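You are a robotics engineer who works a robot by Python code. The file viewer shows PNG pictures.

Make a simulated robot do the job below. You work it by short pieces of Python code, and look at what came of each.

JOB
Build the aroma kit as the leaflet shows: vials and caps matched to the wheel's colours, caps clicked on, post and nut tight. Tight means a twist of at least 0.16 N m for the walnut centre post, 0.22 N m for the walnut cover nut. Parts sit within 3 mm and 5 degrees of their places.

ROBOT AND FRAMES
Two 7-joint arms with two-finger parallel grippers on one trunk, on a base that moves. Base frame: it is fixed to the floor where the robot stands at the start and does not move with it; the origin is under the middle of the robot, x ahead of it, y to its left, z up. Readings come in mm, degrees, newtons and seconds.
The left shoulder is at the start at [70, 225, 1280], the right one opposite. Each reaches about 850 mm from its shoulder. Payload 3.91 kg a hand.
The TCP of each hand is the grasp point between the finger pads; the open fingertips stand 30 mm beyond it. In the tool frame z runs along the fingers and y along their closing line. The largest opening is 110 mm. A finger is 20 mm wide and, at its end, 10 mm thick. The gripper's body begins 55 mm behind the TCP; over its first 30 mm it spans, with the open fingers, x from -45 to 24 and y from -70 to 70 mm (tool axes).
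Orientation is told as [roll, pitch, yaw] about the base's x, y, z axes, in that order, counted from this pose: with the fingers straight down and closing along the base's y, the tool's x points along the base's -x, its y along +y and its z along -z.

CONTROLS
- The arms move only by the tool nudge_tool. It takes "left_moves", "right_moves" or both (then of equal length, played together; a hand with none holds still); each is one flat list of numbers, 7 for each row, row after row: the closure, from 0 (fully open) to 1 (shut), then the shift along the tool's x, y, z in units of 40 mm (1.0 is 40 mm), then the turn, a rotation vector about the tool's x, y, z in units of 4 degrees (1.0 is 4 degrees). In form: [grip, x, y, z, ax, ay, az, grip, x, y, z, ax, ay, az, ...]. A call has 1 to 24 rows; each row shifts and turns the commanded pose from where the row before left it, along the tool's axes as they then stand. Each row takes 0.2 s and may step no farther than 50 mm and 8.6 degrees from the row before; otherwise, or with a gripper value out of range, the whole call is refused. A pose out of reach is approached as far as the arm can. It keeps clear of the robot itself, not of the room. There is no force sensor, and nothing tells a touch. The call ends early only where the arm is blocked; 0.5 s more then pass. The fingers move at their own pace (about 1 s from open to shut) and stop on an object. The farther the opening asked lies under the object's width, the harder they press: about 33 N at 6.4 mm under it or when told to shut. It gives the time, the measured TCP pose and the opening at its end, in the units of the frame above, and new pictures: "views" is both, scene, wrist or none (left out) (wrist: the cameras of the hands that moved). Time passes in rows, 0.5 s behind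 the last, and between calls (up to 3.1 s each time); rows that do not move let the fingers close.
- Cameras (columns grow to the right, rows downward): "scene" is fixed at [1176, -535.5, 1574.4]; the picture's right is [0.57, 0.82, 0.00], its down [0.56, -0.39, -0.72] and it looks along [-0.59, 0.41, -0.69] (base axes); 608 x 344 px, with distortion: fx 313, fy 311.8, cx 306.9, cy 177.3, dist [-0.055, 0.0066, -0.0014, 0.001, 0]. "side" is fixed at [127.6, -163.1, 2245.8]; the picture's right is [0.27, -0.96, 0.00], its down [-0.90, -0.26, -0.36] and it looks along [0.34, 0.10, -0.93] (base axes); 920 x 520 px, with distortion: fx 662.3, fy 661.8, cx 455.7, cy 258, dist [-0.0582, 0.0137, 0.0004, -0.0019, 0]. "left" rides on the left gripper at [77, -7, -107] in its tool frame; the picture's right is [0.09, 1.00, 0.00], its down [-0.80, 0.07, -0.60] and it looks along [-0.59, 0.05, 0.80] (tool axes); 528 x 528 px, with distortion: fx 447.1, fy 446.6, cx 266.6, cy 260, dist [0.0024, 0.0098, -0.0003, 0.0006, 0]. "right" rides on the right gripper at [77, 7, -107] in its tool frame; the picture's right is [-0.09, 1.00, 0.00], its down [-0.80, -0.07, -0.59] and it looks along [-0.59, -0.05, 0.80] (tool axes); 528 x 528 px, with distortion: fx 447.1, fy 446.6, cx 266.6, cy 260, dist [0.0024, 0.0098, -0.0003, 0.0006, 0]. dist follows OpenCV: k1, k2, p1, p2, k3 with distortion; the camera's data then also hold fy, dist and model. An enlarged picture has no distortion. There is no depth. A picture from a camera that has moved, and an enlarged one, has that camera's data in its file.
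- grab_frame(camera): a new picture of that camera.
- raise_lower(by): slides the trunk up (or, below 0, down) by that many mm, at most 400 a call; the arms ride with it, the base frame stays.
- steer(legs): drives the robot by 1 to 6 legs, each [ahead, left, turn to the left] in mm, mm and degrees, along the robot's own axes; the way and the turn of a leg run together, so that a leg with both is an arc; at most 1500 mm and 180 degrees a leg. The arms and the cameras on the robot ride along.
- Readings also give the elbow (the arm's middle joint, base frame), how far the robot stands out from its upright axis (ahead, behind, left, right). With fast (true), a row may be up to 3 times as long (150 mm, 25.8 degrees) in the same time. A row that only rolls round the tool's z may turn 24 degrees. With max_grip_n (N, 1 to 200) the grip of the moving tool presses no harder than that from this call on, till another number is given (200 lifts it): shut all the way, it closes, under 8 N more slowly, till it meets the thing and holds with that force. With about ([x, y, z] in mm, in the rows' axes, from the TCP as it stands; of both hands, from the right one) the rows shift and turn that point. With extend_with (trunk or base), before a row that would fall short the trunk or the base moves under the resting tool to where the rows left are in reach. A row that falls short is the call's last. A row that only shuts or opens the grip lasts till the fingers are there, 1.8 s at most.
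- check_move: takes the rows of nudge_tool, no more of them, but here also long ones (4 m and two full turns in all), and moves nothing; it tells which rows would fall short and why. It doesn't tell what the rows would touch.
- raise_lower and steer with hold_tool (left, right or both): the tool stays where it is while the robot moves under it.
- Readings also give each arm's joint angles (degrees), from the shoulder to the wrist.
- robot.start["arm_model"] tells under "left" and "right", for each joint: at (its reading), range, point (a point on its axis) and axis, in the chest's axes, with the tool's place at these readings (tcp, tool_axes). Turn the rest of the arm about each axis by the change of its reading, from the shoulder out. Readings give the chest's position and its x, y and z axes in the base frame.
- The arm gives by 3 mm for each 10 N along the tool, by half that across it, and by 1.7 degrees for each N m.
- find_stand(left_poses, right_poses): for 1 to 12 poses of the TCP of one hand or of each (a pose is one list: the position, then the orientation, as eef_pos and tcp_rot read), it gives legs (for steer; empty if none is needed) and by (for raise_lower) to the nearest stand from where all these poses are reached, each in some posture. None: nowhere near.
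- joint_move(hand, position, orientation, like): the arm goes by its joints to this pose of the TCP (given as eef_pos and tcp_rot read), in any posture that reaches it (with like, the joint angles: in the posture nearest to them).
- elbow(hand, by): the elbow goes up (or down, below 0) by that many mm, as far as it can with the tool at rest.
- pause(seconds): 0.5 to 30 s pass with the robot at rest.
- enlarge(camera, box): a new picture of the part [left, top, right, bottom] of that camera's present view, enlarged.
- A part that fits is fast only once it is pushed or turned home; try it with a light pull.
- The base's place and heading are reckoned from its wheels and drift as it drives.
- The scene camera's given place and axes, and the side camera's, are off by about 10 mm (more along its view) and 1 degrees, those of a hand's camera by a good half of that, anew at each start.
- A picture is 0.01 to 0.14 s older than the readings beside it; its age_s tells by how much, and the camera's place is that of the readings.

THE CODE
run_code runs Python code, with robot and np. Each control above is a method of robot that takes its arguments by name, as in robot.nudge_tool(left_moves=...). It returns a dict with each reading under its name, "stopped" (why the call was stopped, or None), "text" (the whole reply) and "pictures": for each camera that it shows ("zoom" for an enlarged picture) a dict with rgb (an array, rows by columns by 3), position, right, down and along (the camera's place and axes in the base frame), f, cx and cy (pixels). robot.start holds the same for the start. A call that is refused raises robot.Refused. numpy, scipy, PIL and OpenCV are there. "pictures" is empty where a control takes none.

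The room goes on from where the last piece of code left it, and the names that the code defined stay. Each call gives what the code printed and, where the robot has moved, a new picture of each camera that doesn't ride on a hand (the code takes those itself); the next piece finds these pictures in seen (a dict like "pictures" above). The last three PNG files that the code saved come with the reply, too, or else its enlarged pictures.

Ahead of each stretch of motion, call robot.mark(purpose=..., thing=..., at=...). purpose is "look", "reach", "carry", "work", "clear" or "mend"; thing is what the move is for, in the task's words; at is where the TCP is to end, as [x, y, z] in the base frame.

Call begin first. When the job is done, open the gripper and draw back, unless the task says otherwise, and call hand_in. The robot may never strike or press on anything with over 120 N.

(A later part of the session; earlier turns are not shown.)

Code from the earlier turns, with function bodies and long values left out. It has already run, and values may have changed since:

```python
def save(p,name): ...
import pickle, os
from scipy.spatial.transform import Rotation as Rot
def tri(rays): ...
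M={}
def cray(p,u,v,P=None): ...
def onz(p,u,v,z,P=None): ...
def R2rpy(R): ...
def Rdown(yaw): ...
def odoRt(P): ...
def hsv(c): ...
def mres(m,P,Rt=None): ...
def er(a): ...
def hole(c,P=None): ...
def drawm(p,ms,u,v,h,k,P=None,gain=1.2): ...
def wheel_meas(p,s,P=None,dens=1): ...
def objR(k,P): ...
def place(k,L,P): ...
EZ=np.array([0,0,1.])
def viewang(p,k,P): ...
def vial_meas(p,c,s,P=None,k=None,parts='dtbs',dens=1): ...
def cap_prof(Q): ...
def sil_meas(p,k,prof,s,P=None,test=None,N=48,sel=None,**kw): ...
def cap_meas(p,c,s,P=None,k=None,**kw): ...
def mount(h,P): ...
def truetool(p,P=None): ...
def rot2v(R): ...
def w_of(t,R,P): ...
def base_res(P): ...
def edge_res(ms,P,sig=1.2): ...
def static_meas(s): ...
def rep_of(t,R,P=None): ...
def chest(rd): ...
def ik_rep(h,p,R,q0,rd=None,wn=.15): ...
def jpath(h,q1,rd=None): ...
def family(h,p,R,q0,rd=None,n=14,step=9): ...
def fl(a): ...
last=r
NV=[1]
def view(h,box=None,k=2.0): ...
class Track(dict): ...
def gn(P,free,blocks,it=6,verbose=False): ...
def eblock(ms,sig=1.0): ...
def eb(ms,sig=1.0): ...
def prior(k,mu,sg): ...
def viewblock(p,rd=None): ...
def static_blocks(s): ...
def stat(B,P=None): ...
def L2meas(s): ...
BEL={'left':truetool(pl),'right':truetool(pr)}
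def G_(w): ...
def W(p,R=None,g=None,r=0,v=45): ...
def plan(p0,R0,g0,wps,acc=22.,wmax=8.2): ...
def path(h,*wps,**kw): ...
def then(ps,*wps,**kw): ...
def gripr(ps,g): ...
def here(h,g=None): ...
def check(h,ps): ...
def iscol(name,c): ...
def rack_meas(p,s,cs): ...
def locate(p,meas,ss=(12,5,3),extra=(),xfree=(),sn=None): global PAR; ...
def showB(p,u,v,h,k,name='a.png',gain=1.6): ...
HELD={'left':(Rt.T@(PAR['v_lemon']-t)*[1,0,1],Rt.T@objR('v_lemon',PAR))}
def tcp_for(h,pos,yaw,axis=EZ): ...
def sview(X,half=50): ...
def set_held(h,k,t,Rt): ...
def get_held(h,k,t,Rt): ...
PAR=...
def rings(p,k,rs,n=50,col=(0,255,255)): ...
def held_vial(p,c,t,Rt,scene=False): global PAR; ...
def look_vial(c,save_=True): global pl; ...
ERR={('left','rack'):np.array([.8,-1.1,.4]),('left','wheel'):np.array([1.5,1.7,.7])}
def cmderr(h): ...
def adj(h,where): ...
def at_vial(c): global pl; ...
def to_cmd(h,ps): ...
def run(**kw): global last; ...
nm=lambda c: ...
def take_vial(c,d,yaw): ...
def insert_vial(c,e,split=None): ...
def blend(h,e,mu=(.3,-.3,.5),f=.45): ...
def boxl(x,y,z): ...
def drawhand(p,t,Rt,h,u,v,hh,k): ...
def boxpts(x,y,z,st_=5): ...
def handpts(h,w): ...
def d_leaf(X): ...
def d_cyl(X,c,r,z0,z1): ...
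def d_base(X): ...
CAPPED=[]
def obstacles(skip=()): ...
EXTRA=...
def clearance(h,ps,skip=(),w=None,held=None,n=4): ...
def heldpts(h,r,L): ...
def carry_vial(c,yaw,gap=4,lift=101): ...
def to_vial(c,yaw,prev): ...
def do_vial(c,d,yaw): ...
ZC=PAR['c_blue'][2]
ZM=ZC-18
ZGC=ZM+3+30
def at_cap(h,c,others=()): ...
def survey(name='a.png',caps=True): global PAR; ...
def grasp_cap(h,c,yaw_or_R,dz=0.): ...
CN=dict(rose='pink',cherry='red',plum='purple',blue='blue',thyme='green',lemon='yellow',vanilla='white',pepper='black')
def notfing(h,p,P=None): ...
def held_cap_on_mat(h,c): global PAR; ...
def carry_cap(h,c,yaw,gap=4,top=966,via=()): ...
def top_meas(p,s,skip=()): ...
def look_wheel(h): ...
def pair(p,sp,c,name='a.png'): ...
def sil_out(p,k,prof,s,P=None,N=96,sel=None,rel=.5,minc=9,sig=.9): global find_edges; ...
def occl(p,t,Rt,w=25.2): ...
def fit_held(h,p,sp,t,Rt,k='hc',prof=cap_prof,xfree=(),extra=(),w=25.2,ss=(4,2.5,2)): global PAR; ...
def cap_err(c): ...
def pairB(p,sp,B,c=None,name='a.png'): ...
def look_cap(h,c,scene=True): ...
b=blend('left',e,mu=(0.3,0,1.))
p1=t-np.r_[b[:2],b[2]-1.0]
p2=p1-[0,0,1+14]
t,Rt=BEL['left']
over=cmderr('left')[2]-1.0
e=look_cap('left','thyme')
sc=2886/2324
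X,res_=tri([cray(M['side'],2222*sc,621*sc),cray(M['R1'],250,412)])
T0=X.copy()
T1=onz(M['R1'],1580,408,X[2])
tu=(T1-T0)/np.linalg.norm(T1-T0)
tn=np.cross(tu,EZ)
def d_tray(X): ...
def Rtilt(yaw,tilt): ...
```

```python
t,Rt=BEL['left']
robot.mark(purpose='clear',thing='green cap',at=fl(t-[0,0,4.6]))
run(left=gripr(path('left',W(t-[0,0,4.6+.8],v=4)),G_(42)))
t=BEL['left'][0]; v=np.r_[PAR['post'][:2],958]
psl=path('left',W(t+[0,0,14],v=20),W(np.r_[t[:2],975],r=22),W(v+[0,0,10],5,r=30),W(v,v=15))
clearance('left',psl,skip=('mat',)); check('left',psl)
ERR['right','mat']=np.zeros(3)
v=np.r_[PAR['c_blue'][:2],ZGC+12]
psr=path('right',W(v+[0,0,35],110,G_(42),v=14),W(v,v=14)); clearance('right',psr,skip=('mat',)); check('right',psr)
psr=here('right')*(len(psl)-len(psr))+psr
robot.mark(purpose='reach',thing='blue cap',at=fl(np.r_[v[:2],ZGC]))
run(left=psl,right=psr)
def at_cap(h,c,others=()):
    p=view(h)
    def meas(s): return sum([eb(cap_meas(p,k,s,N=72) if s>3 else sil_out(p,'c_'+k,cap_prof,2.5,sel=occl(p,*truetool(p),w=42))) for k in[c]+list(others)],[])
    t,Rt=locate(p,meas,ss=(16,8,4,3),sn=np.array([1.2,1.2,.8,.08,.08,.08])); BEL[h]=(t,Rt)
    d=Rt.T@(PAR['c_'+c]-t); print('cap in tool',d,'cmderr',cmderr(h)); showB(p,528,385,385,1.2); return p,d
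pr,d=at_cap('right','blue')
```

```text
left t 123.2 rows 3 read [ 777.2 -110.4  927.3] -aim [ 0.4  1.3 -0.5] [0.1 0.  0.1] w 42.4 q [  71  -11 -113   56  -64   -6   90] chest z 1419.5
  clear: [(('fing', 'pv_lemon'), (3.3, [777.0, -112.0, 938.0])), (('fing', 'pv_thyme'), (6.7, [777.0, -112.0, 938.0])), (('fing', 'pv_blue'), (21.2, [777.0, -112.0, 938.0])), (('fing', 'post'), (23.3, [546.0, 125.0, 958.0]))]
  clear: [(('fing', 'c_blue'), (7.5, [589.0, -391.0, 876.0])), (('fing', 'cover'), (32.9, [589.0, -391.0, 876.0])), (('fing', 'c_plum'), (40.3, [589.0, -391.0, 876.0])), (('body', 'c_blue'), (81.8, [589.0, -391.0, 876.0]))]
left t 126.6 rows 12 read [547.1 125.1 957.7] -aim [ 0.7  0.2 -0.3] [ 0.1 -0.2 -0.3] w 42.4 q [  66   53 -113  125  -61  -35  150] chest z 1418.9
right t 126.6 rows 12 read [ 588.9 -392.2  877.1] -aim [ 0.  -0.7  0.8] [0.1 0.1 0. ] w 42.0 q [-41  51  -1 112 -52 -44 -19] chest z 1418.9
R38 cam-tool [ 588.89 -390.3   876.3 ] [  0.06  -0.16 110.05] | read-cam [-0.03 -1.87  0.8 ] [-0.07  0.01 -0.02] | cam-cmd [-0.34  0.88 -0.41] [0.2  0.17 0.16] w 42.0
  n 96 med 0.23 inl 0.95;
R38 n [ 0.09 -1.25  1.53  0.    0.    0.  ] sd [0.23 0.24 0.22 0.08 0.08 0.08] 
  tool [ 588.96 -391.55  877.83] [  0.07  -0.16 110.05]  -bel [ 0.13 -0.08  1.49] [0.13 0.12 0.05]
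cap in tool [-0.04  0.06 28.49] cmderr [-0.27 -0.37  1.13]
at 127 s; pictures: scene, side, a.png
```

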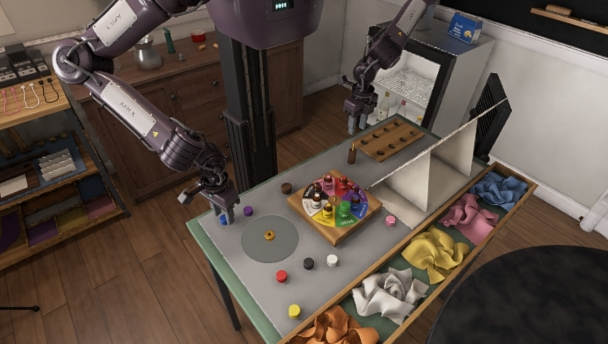

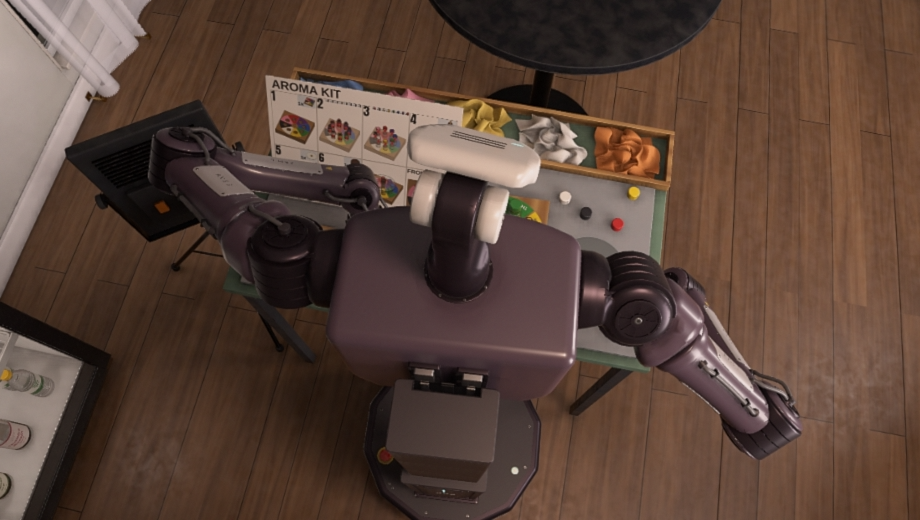

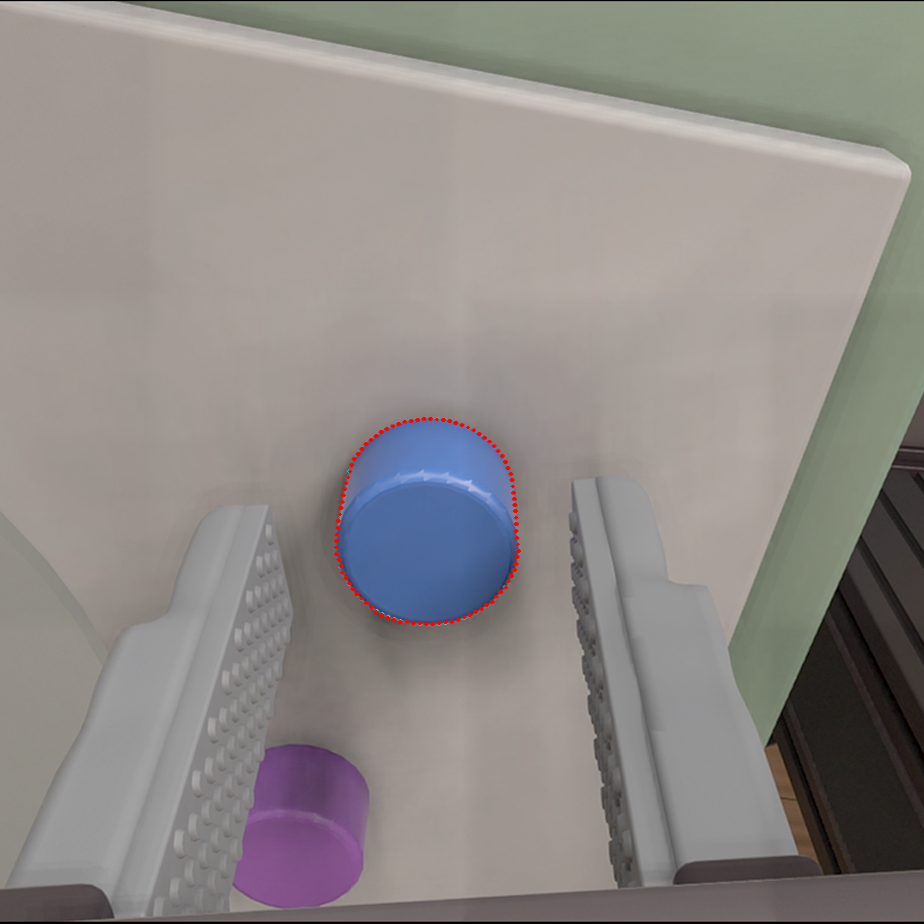

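```python
def held_cap_on_mat(h,c):
    global PAR
    p=view(h,[132,130,396,350 if h=='left' else 385],3)
    t,Rt=truetool(p); PAR['hc']=PAR['c_'+c].copy(); PAR['hc'][:2]=(PAR['hc']-Rt[:,1]*((PAR['hc']-t)@Rt[:,1]))[:2]; PAR['thc']=np.zeros(2)
    for s_ in(24,10,5,3.9,3):
        B=eb(cap_meas(p,c,s_,k='hc',N=96,sel=notfing(h,p)) if s_>4 else sil_out(p,'hc',cap_prof,s_,sel=occl(p,t,Rt))); PAR,SD=gn(PAR,['hc'],B+[prior('hc',PAR['c_'+c],[3,3,.6])])
    stat(B); p['B']=B; get_held(h,'hc',t,Rt); print('cap in tool',HELD[h][0],SD['hc'],'z',PAR['hc'][2]-ZC,'axis',HELD[h][1][:,2])
    showB(p,396,350,330,1.,name='b.png'); return p
BEL['right']=(BEL['right'][0]-[0,0,.7],BEL['right'][1])
pr=grasp_cap('right','blue',110)
assert 24<last['right_width']<27
ERR['right','wheel']=np.array([0,0,.8])
ps,cl=carry_cap('right','blue',115); assert cl>6
robot.mark(purpose='carry',thing='blue cap',at=fl(ps[-1][0]-[0,0,16])); run(right=ps)
e=look_cap('right','blue')
```

```text
right t 128.5 rows 4 read [ 589.1 -391.1  864.4] -aim [0.2 0.4 0.1] [-0.2 -0.2  0. ] w 25.6 q [-40  50  -4 110 -49 -44 -22] chest z 1418.9
R39 cam-tool [ 588.27 -389.87  864.22] [ -0.     0.2  110.03] | read-cam [ 0.8  -1.2   0.18] [ 0.03 -0.09 -0.01] | cam-cmd [-0.84  1.23  0.3 ] [0.01 0.1  0.2 ] w 25.6
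  n 52 med 0.24 inl 0.96;
cap in tool [ 1.04  0.01 15.08] [0.04 0.09 0.14] z -0.20293668390297626 axis [ 0. -0. -1.]
  clear: [(('held', 'pv_thyme'), (15.9, [751.0, -99.0, 966.0])), (('fing', 'pv_thyme'), (19.0, [751.0, -99.0, 966.0])), (('fing', 'pv_plum'), (20.6, [770.0, -65.0, 946.0])), (('held', 'pv_plum'), (22.5, [770.0, -65.0, 946.0])), (('held', 'pv_vanilla'), (22.9, [709.0, -174.0, 966.0]))]
right t 132.4 rows 14 read [770.3 -64.5 946.8] -aim [0.4 0.4 0.8] [-0.   0.1 -0.5] w 25.6 q [ 66  18 -97  80 -72 -20  46] chest z 1420.3
R40 cam-tool [770.95 -65.19 946.84] [  0.07   0.03 114.65] | read-cam [-0.62  0.65 -0.04] [-0.17 -0.04 -0.12] | cam-cmd [ 0.8  -0.64  1.31] [ 0.32  0.31 -0.19] w 25.6
  n 337 med 0.19 inl 0.98;
R40 n [-0.89  1.21 -0.39 -0.02  0.01  0.02] sd [0.2  0.21 0.13 0.06 0.06 0.02] 
  tool [770.01 -64.01 946.43] [  0.08   0.04 114.67]  -bel [0.13 0.91 0.47] [ 0.11  0.15 -0.33]
  cmderr [-0.14  0.54  0.9 ]
  n 51 med 0.26 inl 0.94;  n 43 med 0.15 inl 0.95;
  in tool [ 0.67  0.01 15.52] sd [0.08 0.13 0.18] tilt [0.12 0.1 ] []
  cap bottom - vial top [-0.37  0.94  3.66]
at 132 s; pictures: scene, side, b.png, a.png
```

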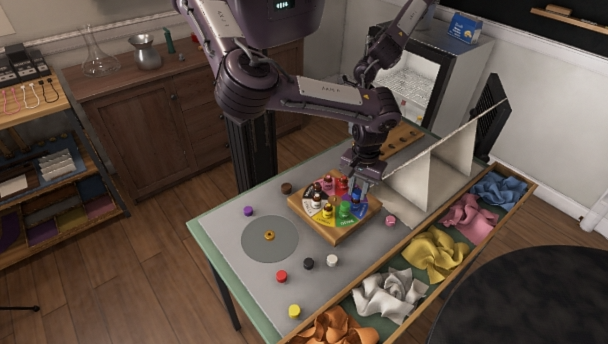

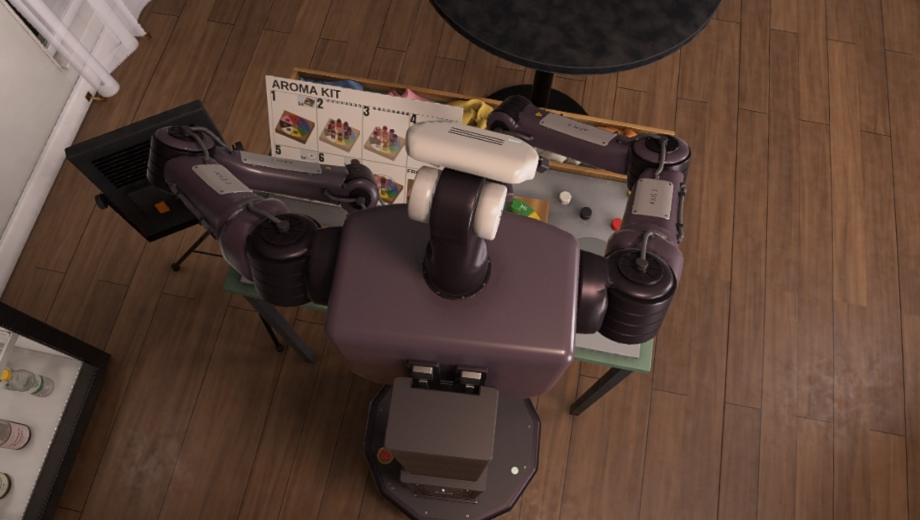

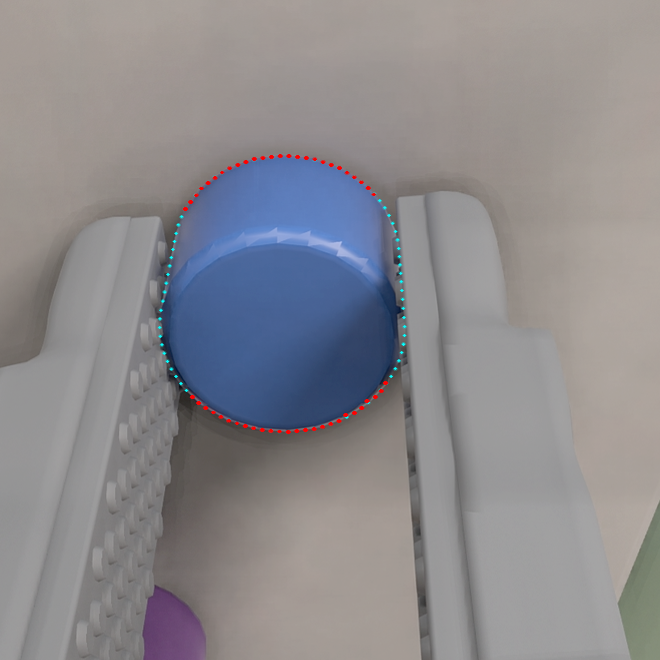

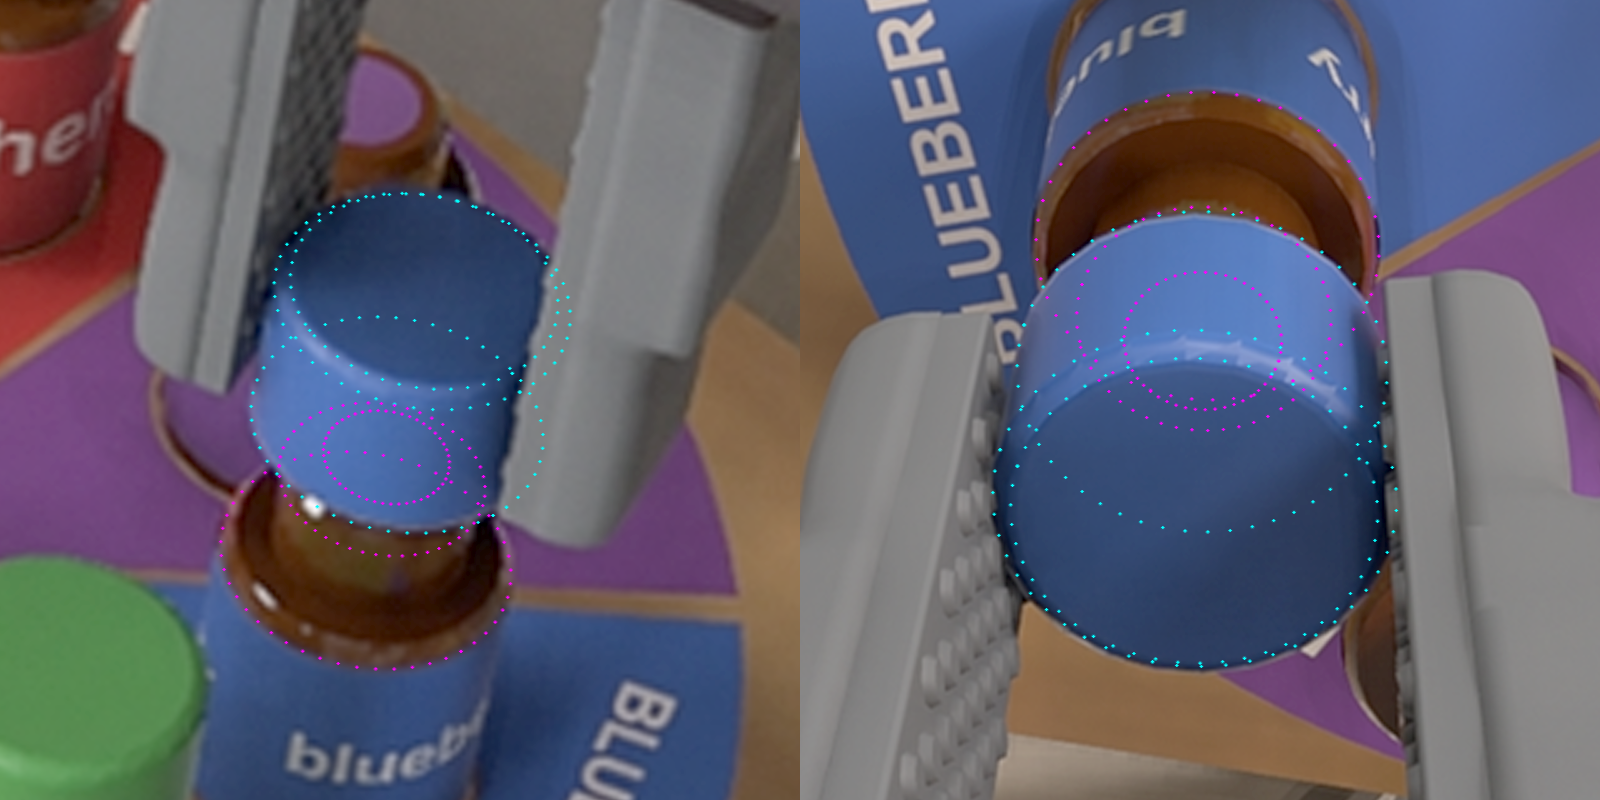

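```python
def vial_gap(h,c):
    """how far the vial's top lies above the cap's rim, from the label edge in the hand picture"""
    p=M[h[0].upper()+str(NV[0])]; P=dict(PAR); out=[]
    for z0 in(12.,):
        P['hv']=place('hc',np.array([[0,0,-18+z0]]),PAR)[0]; P['thv']=PAR['thc'].copy(); mu=P['hv'].copy()
        for s_ in(4,3):
            B=eb(vial_meas(p,c,s_,P,k='hv',parts='tb',dens=2))
            if not B: return None
            P,SD=gn(P,['hv'],B+[prior('hv',mu,[.15,.15,3])])
        stat(B,P); out.append(z0+P['hv'][2]-mu[2])
    return out
def press_cap(h,c,e,mu=(0,0,1.),over=7.):
    b=blend(h,e,mu=mu); free_err=cmderr(h)[2]-(e[2]-b[2])
    t,Rt=BEL[h]; p1=t-np.r_[b[:2],b[2]-1.0]; p2=p1-[0,0,1+12+over]
    robot.mark(purpose='work',thing=CN[c]+' cap',at=fl(p1-[0,0,13]))
    run(**{h:path(h,W(p1,v=3),W(p2,v=4.5))})
    e=look_cap(h,c); os.replace('a.png','b.png'); ov_=cmderr(h)[2]-free_err; print('overtravel',ov_)
    if e[2]>-11.6: print('NOT HOME'); return False
    t,Rt=BEL[h]; run(**{h:path(h,W(t+[0,0,ov_+3.5],v=6))})
    e=look_cap(h,c); print('neck in cap',vial_gap(h,c)); LIFT[0]=e[2]+12.1; return True
LIFT=[0]
press_cap('right','blue',e)
```

```text
right t 133.8 rows 6 read [770.7 -64.9 931.2] -aim [ 0.4 -0.2  7.5] [-0.5 -0.7 -0.1] w 25.6 q [ 65  16 -98  77 -69 -21  44] chest z 1423.0
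R41 cam-tool [770.52 -64.56 930.26] [ -0.31   0.72 114.66] | read-cam [ 0.21 -0.37  0.94] [-0.08 -0.02 -0.14] | cam-cmd [0.06 0.69 7.44] [-0.14 -0.33 -0.17] w 25.6
  n 318 med 0.22 inl 0.97;
R41 n [-0.8   0.07  0.05  0.04  0.04  0.01] sd [0.17 0.17 0.11 0.06 0.05 0.02] 
  tool [769.63 -64.41 930.39] [ -0.3    0.66 114.67]  -bel [-0.69  0.3   6.66] [-0.41 -0.61  0.01]
  cmderr [-0.83  0.84  7.56]
  n 52 med 0.26 inl 0.83;  n 43 med 0.21 inl 0.93;
  in tool [ 0.64  0.02 15.57] sd [0.08 0.13 0.19] tilt [-0.27 -0.52] []
  cap bottom - vial top [ -0.41   0.34 -12.42]
overtravel 6.618117515282319
right t 134.7 rows 2 read [769.  -63.8 932.5] -aim [-0.6  0.6 -8. ] [0.1 0.  0.1] w 25.6 q [ 65  17 -98  78 -70 -21  45] chest z 1421.3
R42 cam-tool [770.84 -65.65 933.05] [ -0.27   0.58 114.66] | read-cam [-1.81  1.82 -0.55] [-0.01 -0.03  0.07] | cam-cmd [ 0.38 -0.4   0.11] [-0.03 -0.23 -0.18] w 25.6
  n 322 med 0.2 inl 0.98;
R42 n [-1.27  1.36 -0.48  0.02  0.07  0.01] sd [0.17 0.17 0.11 0.06 0.05 0.02] 
  tool [769.43 -64.25 932.62] [ -0.22   0.53 114.67]  -bel [-0.2   0.16 -7.88] [ 0.09  0.13 -0.  ]
  cmderr [-1.03  1.   -0.32]
  n 52 med 0.29 inl 0.85;  n 42 med 0.23 inl 0.98;
  in tool [ 0.63  0.   15.58] sd [0.08 0.13 0.19] tilt [-0.17 -0.4 ] []
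  cap bottom - vial top [ -0.67   0.56 -10.2 ]
  n 64 med 0.16 inl 1.0;
neck in cap [np.float64(12.227949851491871)]
at 135 s; pictures: scene, side, b.png, a.png
```

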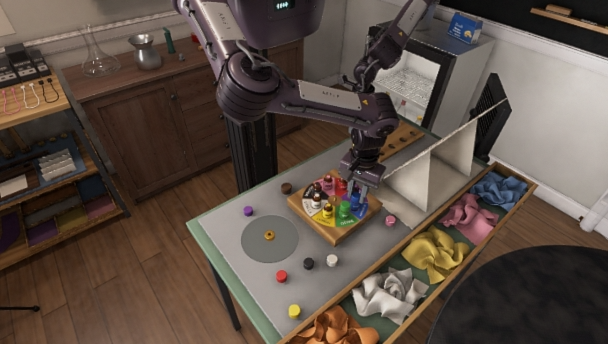

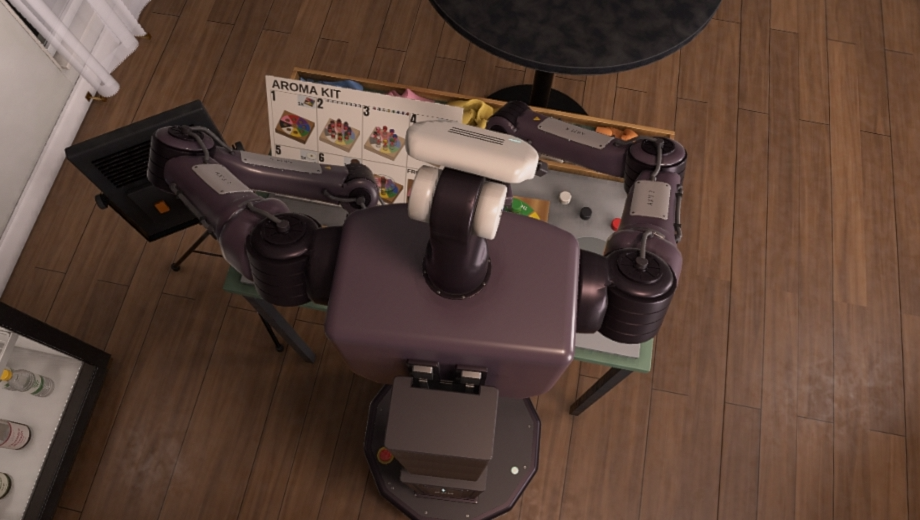

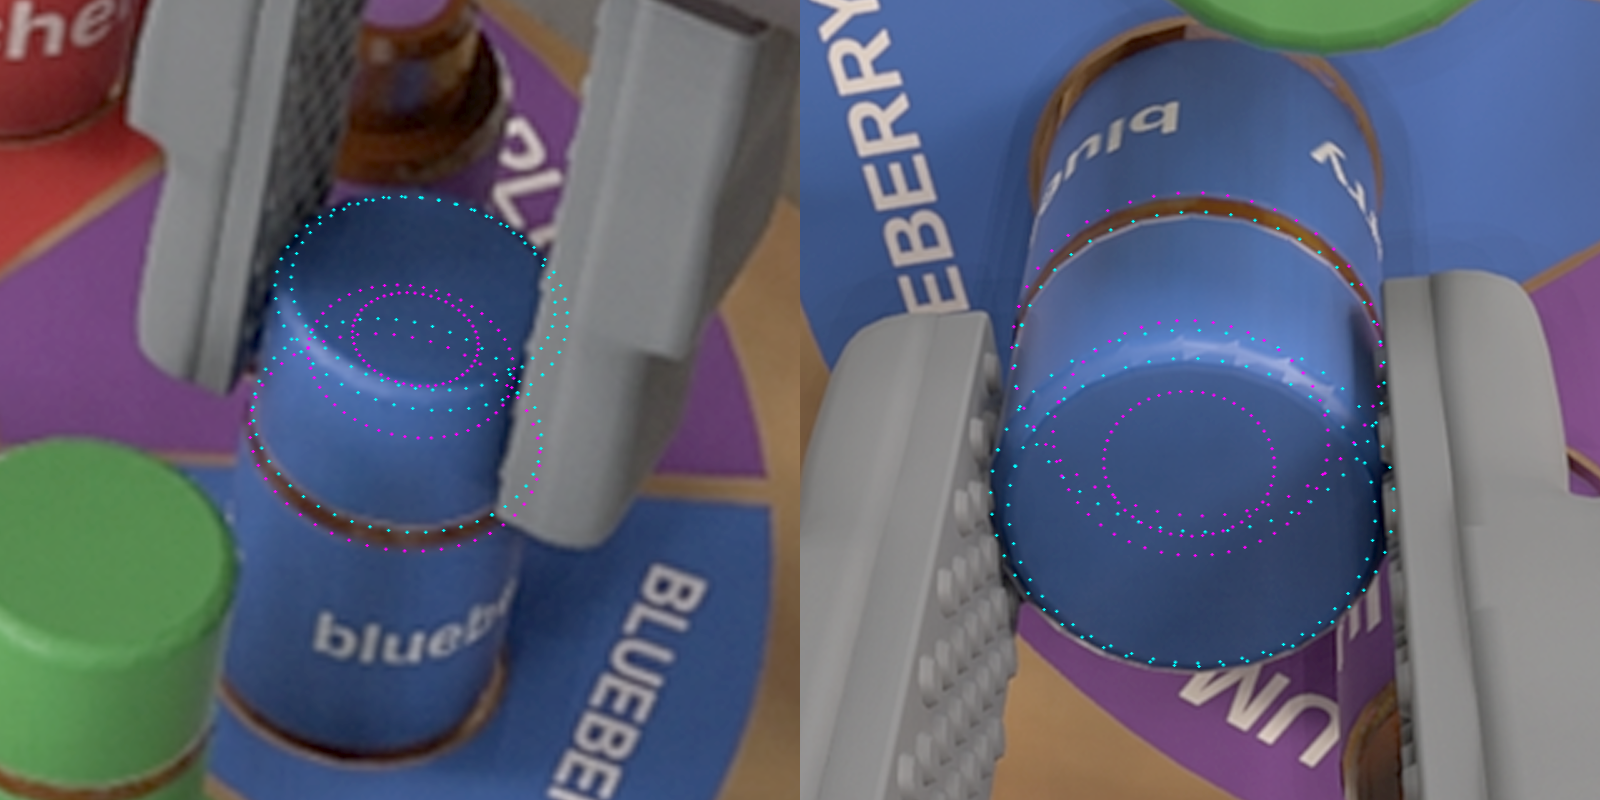

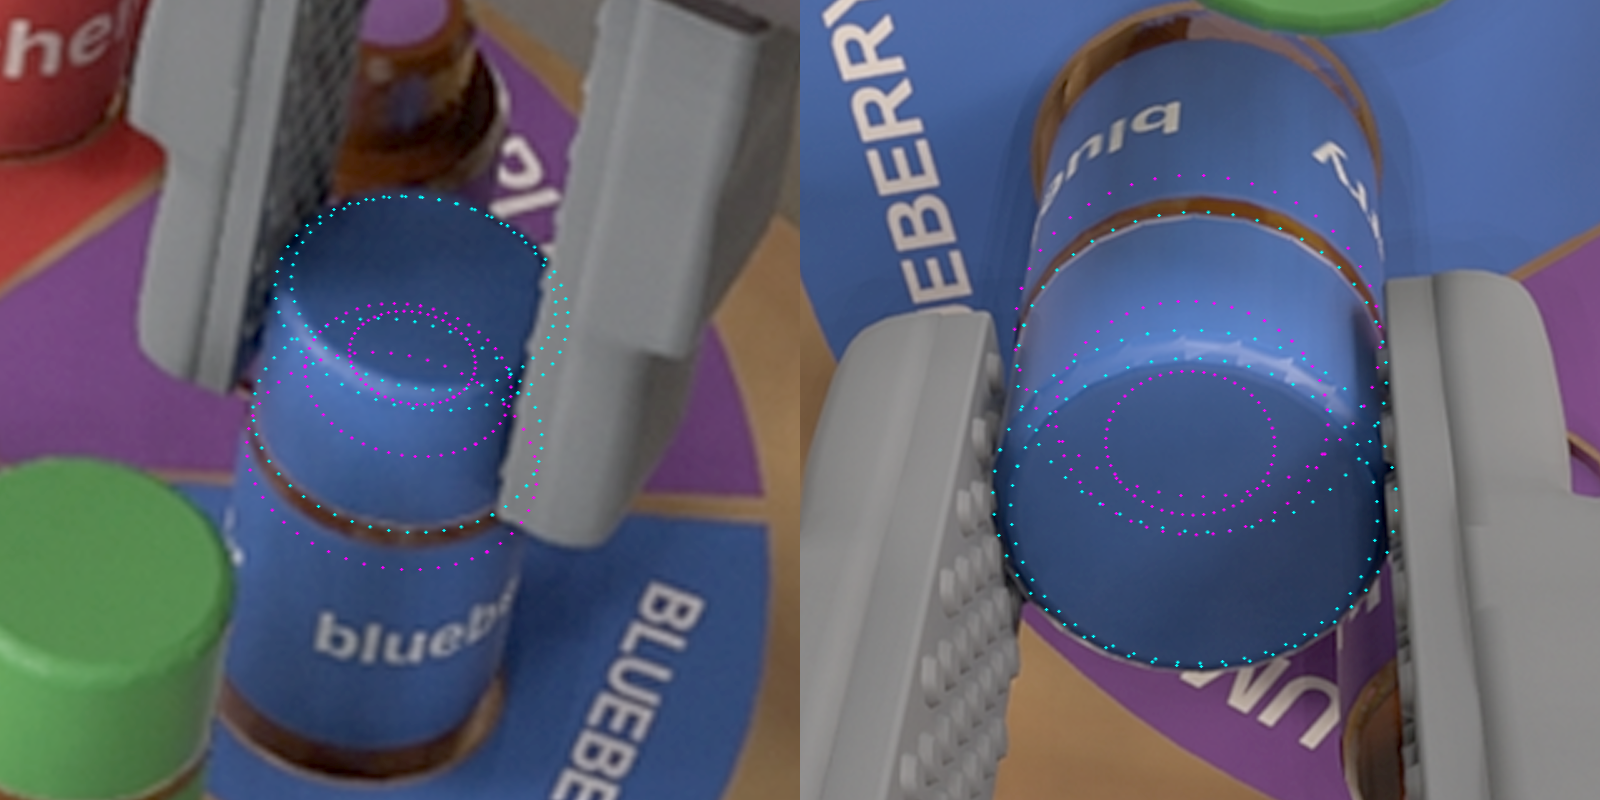

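```python
def release_cap(h,c):
    t,Rt=BEL[h]; robot.mark(purpose='clear',thing=CN[c]+' cap',at=fl(t-[0,0,LIFT[0]]))
    run(**{h:gripr(path(h,W(t-[0,0,LIFT[0]+1.5],v=4)),G_(42))}); CAPPED.append(c)
release_cap('right','blue')
Rp=Rtilt(95,16); pg=PAR['c_rose']-[0,0,9]-Rp@[0,0,25.3]; print(pg)
t=BEL['right'][0]; a_=adj('right','mat')*[1,1,0]
ps=path('right',W(t+[0,0,14],v=20),W(t+[0,0,42],r=14,v=25),W(pg+a_+[0,-48,100],Rp,r=30,v=30),W(pg+a_+[0,-5,32],r=10,v=20),W(pg+a_+[0,0,13],v=10))
cl=clearance('right',ps,skip=('mat','c_rose'),n=9); check('right',ps)
for p_,R_,g_ in ps: print(p_.round(0),R2rpy(R_).round(0))
```

```text
right t 135.5 rows 2 read [769.7 -64.1 929.2] -aim [ 0.3  0.1 -0. ] [ 0.1  0.3 -0. ] w 41.7 q [ 65  17 -98  77 -69 -21  44] chest z 1421.5
[853.64  -0.95 864.67]
  clear: [(('fing', 'pv_blue'), (6.4, [769.0, -64.0, 940.0])), (('fing', 'base'), (8.8, [853.0, 0.0, 878.0])), (('fing', 'pv_plum'), (18.9, [769.0, -64.0, 940.0])), (('fing', 'pv_thyme'), (22.6, [769.0, -64.0, 940.0])), (('body', 'pv_blue'), (23.5, [853.0, 0.0, 878.0])), (('fing', 'plate'), (24.5, [853.0, 0.0, 878.0])), (('body', 'leaf'), (28.0, [853.0, -5.0, 895.0])), (('wrist', 'leaf'), (32.7, [853.0, 0.0, 878.0])), (('fing', 'tray'), (37.3, [853.0, 0.0, 878.0]))]
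[769. -64. 940.] [ -0.   1. 115.]
[770. -64. 963.] [ -0.   1. 115.]
[785. -61. 970.] [ -1.  -3. 111.]
[812. -56. 968.] [ -1.  -8. 105.]
[836. -50. 964.] [ -0. -13.  99.]
[847. -44. 957.] [  0. -16.  95.]
[853. -33. 942.] [  0. -16.  95.]
[853. -23. 925.] [  0. -16.  95.]
[853. -12. 908.] [  0. -16.  95.]
[853.  -5. 895.] [  0. -16.  95.]
[853.  -2. 885.] [  0. -16.  95.]
[853.   0. 878.] [  0. -16.  95.]
at 136 s; pictures: scene, side
```

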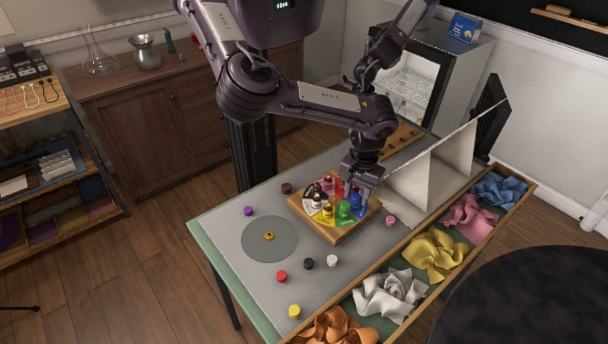

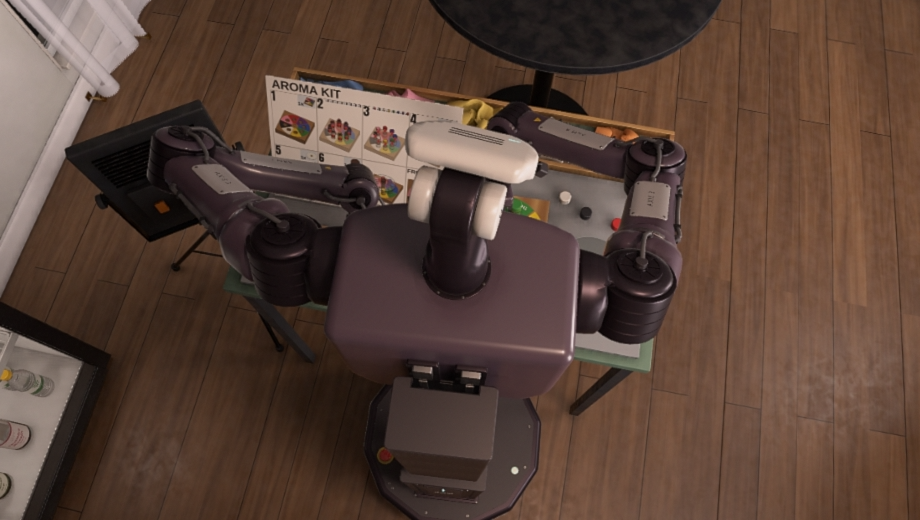

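```python
robot.mark(purpose='reach',thing='pink cap',at=fl(pg)); run(right=ps)
pr,d=at_cap('right','rose'); print(R2rpy(BEL['right'][1]))
sp=sview(PAR['c_rose']+[0,0,90],70); save(sp,'b.png')
```

```text
right t 138.4 rows 12 read [852.7  -0.3 879.7] -aim [ 0.1 -0.4  2. ] [0.1 0.2 0.2] w 41.7 q [ 58   5 -91  42 -53  -5  36] chest z 1421.5
R43 cam-tool [852.67  -0.64 878.36] [  0.14 -15.93  95.01] | read-cam [0.06 0.31 1.34] [0.16 0.07 0.13] | cam-cmd [-0.96  0.3   0.37] [-0.09 -0.03 -0.11] w 41.7
  n 96 med 0.17 inl 0.98;
R43 n [-0.76  0.25  0.59  0.02  0.01  0.01] sd [0.23 0.22 0.23 0.08 0.08 0.08] 
  tool [851.88  -0.36 879.  ] [  0.15 -15.96  95.02]  -bel [-0.73 -0.41  1.32] [-0.06  0.14  0.06]
cap in tool [ 2.15 -1.78 30.21] cmderr [-1.76  0.58  1.  ]
[  0.15 -15.96  95.02]
at 138 s; pictures: scene, side, a.png, b.png
```

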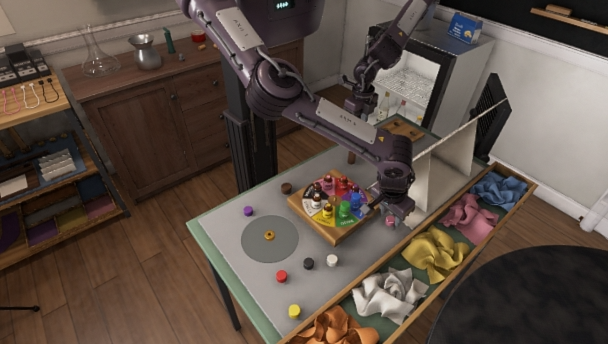

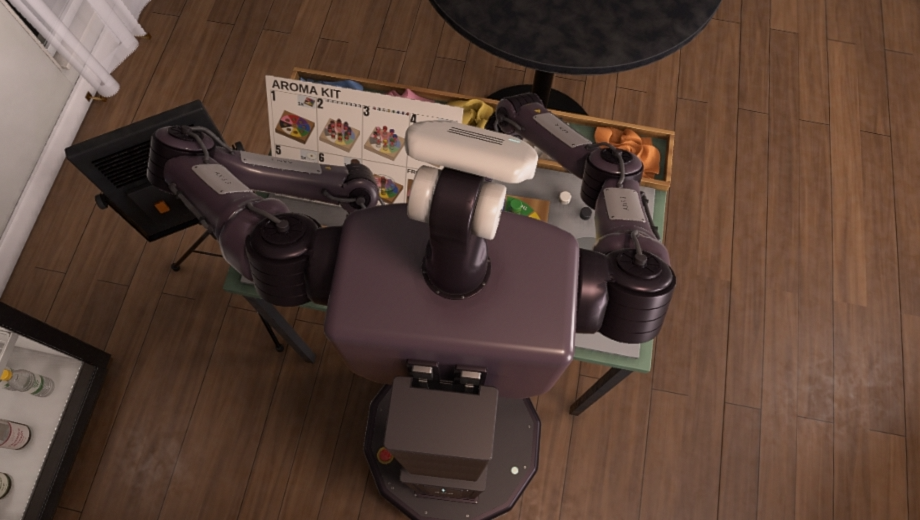

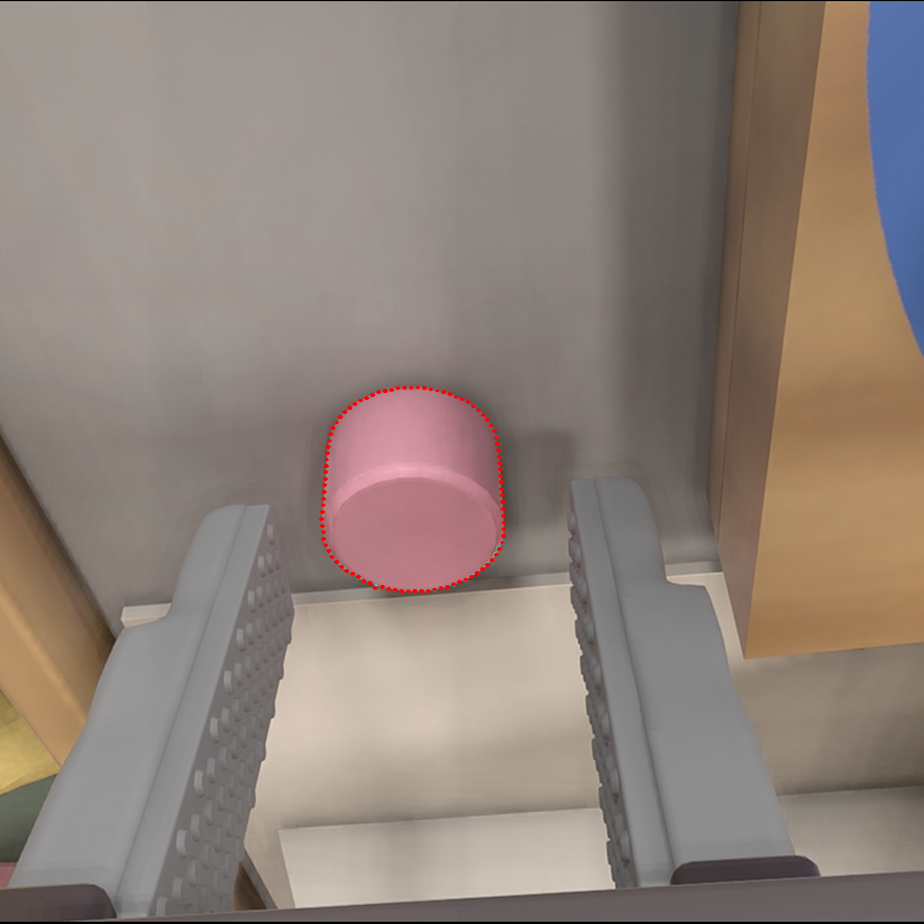

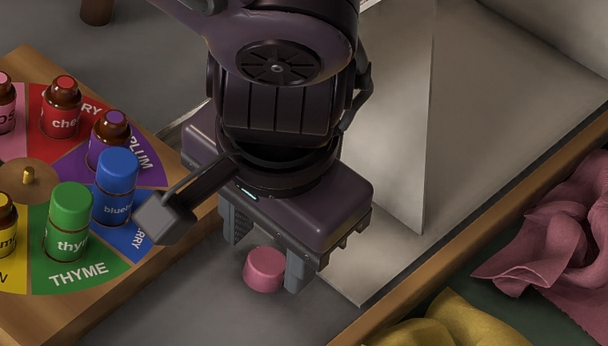

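```python
h='right'; c='rose'
robot.mark(purpose='reach',thing='pink cap',at=fl(pg))
run(right=gripr(path(h,W(pg+[0,0,.2],Rp,v=7)),1.0)); assert 24<last['right_width']<27
pr=held_cap_on_mat(h,c); os.replace('b.png','c.png')
t=BEL[h][0]; ERR['right','wheel']=np.array([-.4,.6,.5])
ps,cl=carry_cap(h,c,Rtilt(82,16),top=968,via=[W(t+[0,-8,35],r=10,v=25),W(np.r_[t[:2]+[-3,-50],968],r=30)]); assert cl>6
robot.mark(purpose='carry',thing='pink cap',at=fl(ps[-1][0]-[0,0,16])); run(right=ps)
e=look_cap(h,c)
```

```text
right t 140.3 rows 4 read [857.3  -0.  864.5] -aim [ 3.7  0.9 -0.4] [0.1 0.1 0.1] w 25.8 q [ 57   2 -92  36 -52  -3  34] chest z 1421.6
R44 cam-tool [855.33  -2.49 864.16] [ -0.07 -16.25  95.11] | read-cam [2.01 2.44 0.34] [-0.16  0.15 -0.04] | cam-cmd [-0.07 -0.96  0.29] [ 0.19 -0.06 -0.01] w 25.8
  n 48 med 0.33 inl 0.9;
cap in tool [-2.32 -0.02 16.39] [0.05 0.14 0.13] z -0.2780208251814429 axis [-0.28 -0.   -0.96]
  clear: [(('fing', 'base'), (17.1, [854.0, -1.0, 874.0])), (('held', 'pv_blue'), (17.9, [774.0, -66.0, 968.0])), (('held', 'plate'), (18.6, [854.0, -1.0, 874.0])), (('fing', 'pv_blue'), (19.4, [774.0, -66.0, 968.0])), (('fing', 'pv_cherry'), (22.5, [659.0, -88.0, 947.0]))]
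right t 143.7 rows 11 read [661.  -91.2 946.6] -aim [ 2.5 -3.5 -0.2] [-0.   0.1  0.2] w 25.8 q [ 50  40 -91 111 -53 -34  71] chest z 1419.5
R45 cam-tool [660.24 -91.21 946.22] [  0.01 -16.29  82.07] | read-cam [ 0.76 -0.    0.38] [-0.09 -0.    0.15] | cam-cmd [-0.05 -2.94  0.39] [-0.01  0.05 -0.03] w 25.8
  n 283 med 0.2 inl 0.95;
R45 n [-0.42  0.19 -0.56  0.03 -0.01  0.05] sd [0.15 0.19 0.18 0.07 0.05 0.02] 
  tool [659.76 -90.95 945.72] [  0.01 -16.32  82.12]  -bel [ 1.22 -3.27 -1.12] [0.08 0.06 0.12]
  cmderr [-0.54 -2.69 -0.11]
  n 49 med 0.25 inl 0.9;  n 28 med 0.13 inl 1.0;
  in tool [-2.34 -0.06 16.64] sd [0.08 0.13 0.13] tilt [0.06 0.03] []
  cap bottom - vial top [-0.12 -3.16  3.16]
at 144 s; pictures: scene, side, c.png, a.png
```

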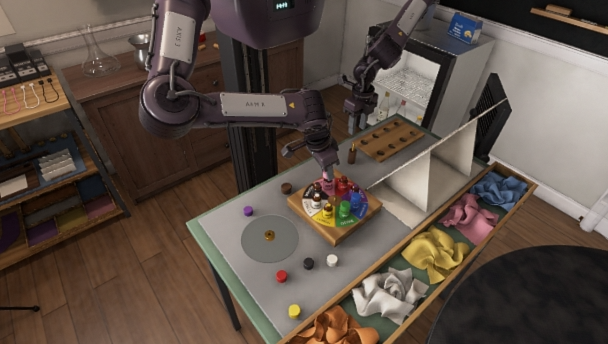

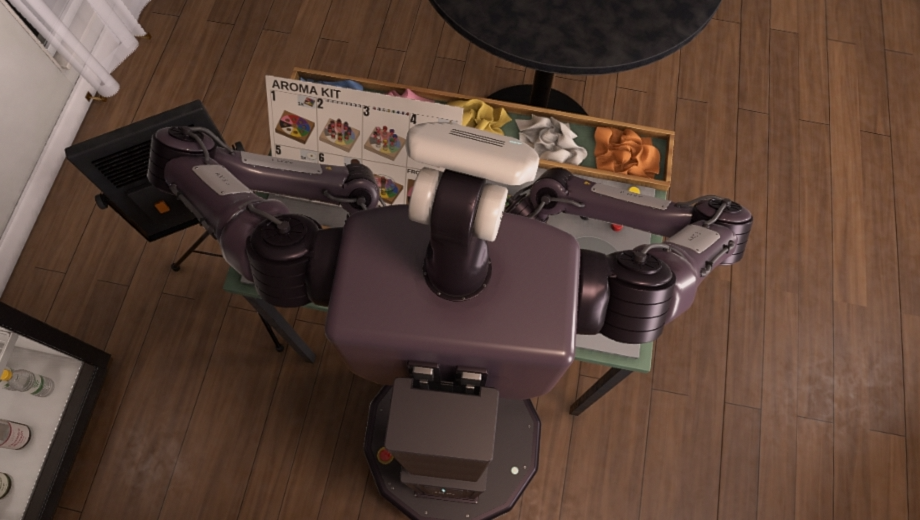

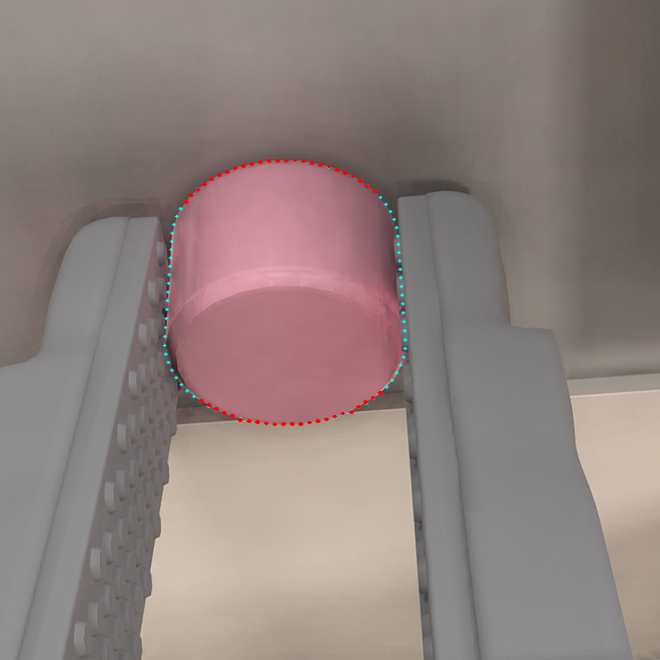

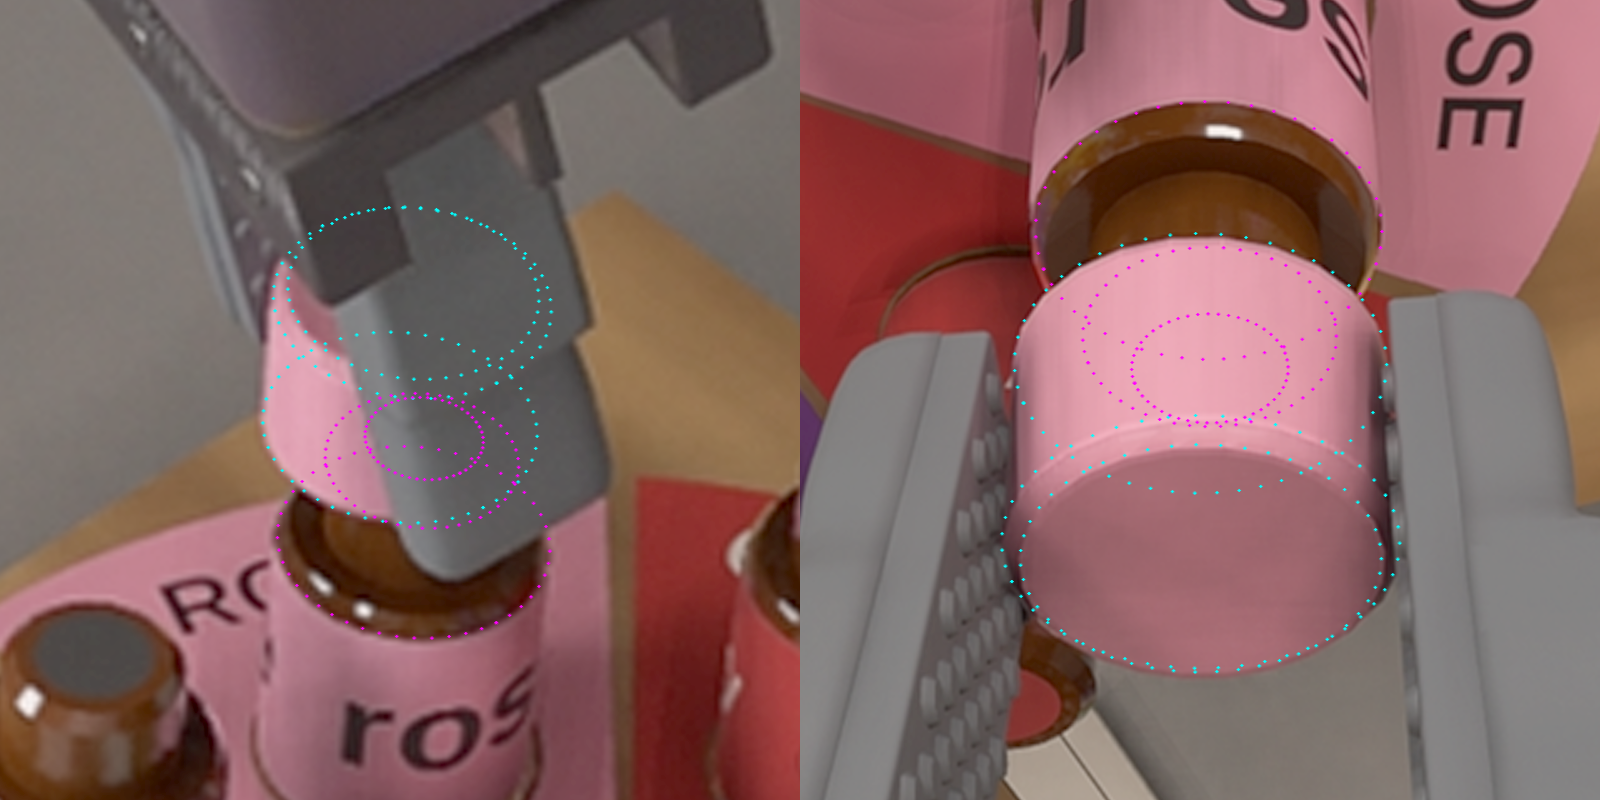

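```python
b=blend(h,e,mu=(-.4,-.5,.5),f=.35); print(b); t,Rt=BEL[h]
robot.mark(purpose='carry',thing='pink cap',at=fl(t-b-[0,0,12]))
run(right=path(h,W(t-np.r_[b[:2],b[2]-1.2],v=2.5)))
e=look_cap(h,c)
```

```text
[-0.08 -2.4   3.38]
right t 144.4 rows 2 read [658.7 -87.8 943.1] -aim [-1.1  0.8 -0.4] [-0.1  0.   0.1] w 25.8 q [ 49  40 -91 110 -53 -35  71] chest z 1419.5
R46 cam-tool [659.56 -87.07 941.99] [ -0.13 -16.26  82.11] | read-cam [-0.84 -0.73  1.11] [-0.05  0.13  0.16] | cam-cmd [-0.81 -1.2  -1.66] [-0.06 -0.09 -0.03] w 25.8
  n 277 med 0.23 inl 0.94;
R46 n [ 0.17 -0.37  0.97  0.02  0.1   0.02] sd [0.16 0.2  0.18 0.07 0.05 0.02] 
  tool [659.56 -87.41 942.95] [ -0.03 -16.27  82.09]  -bel [-0.27  1.15 -0.59] [-0.05 -0.02 -0.03]
  cmderr [-0.81 -1.54 -0.7 ]
  n 49 med 0.29 inl 0.88;  n 29 med 0.22 inl 1.0;
  in tool [-2.3  -0.05 16.57] sd [0.08 0.13 0.13] tilt [-0.   -0.02] []
  cap bottom - vial top [-0.31  0.3   0.45]
at 144 s; pictures: scene, side, a.png
```

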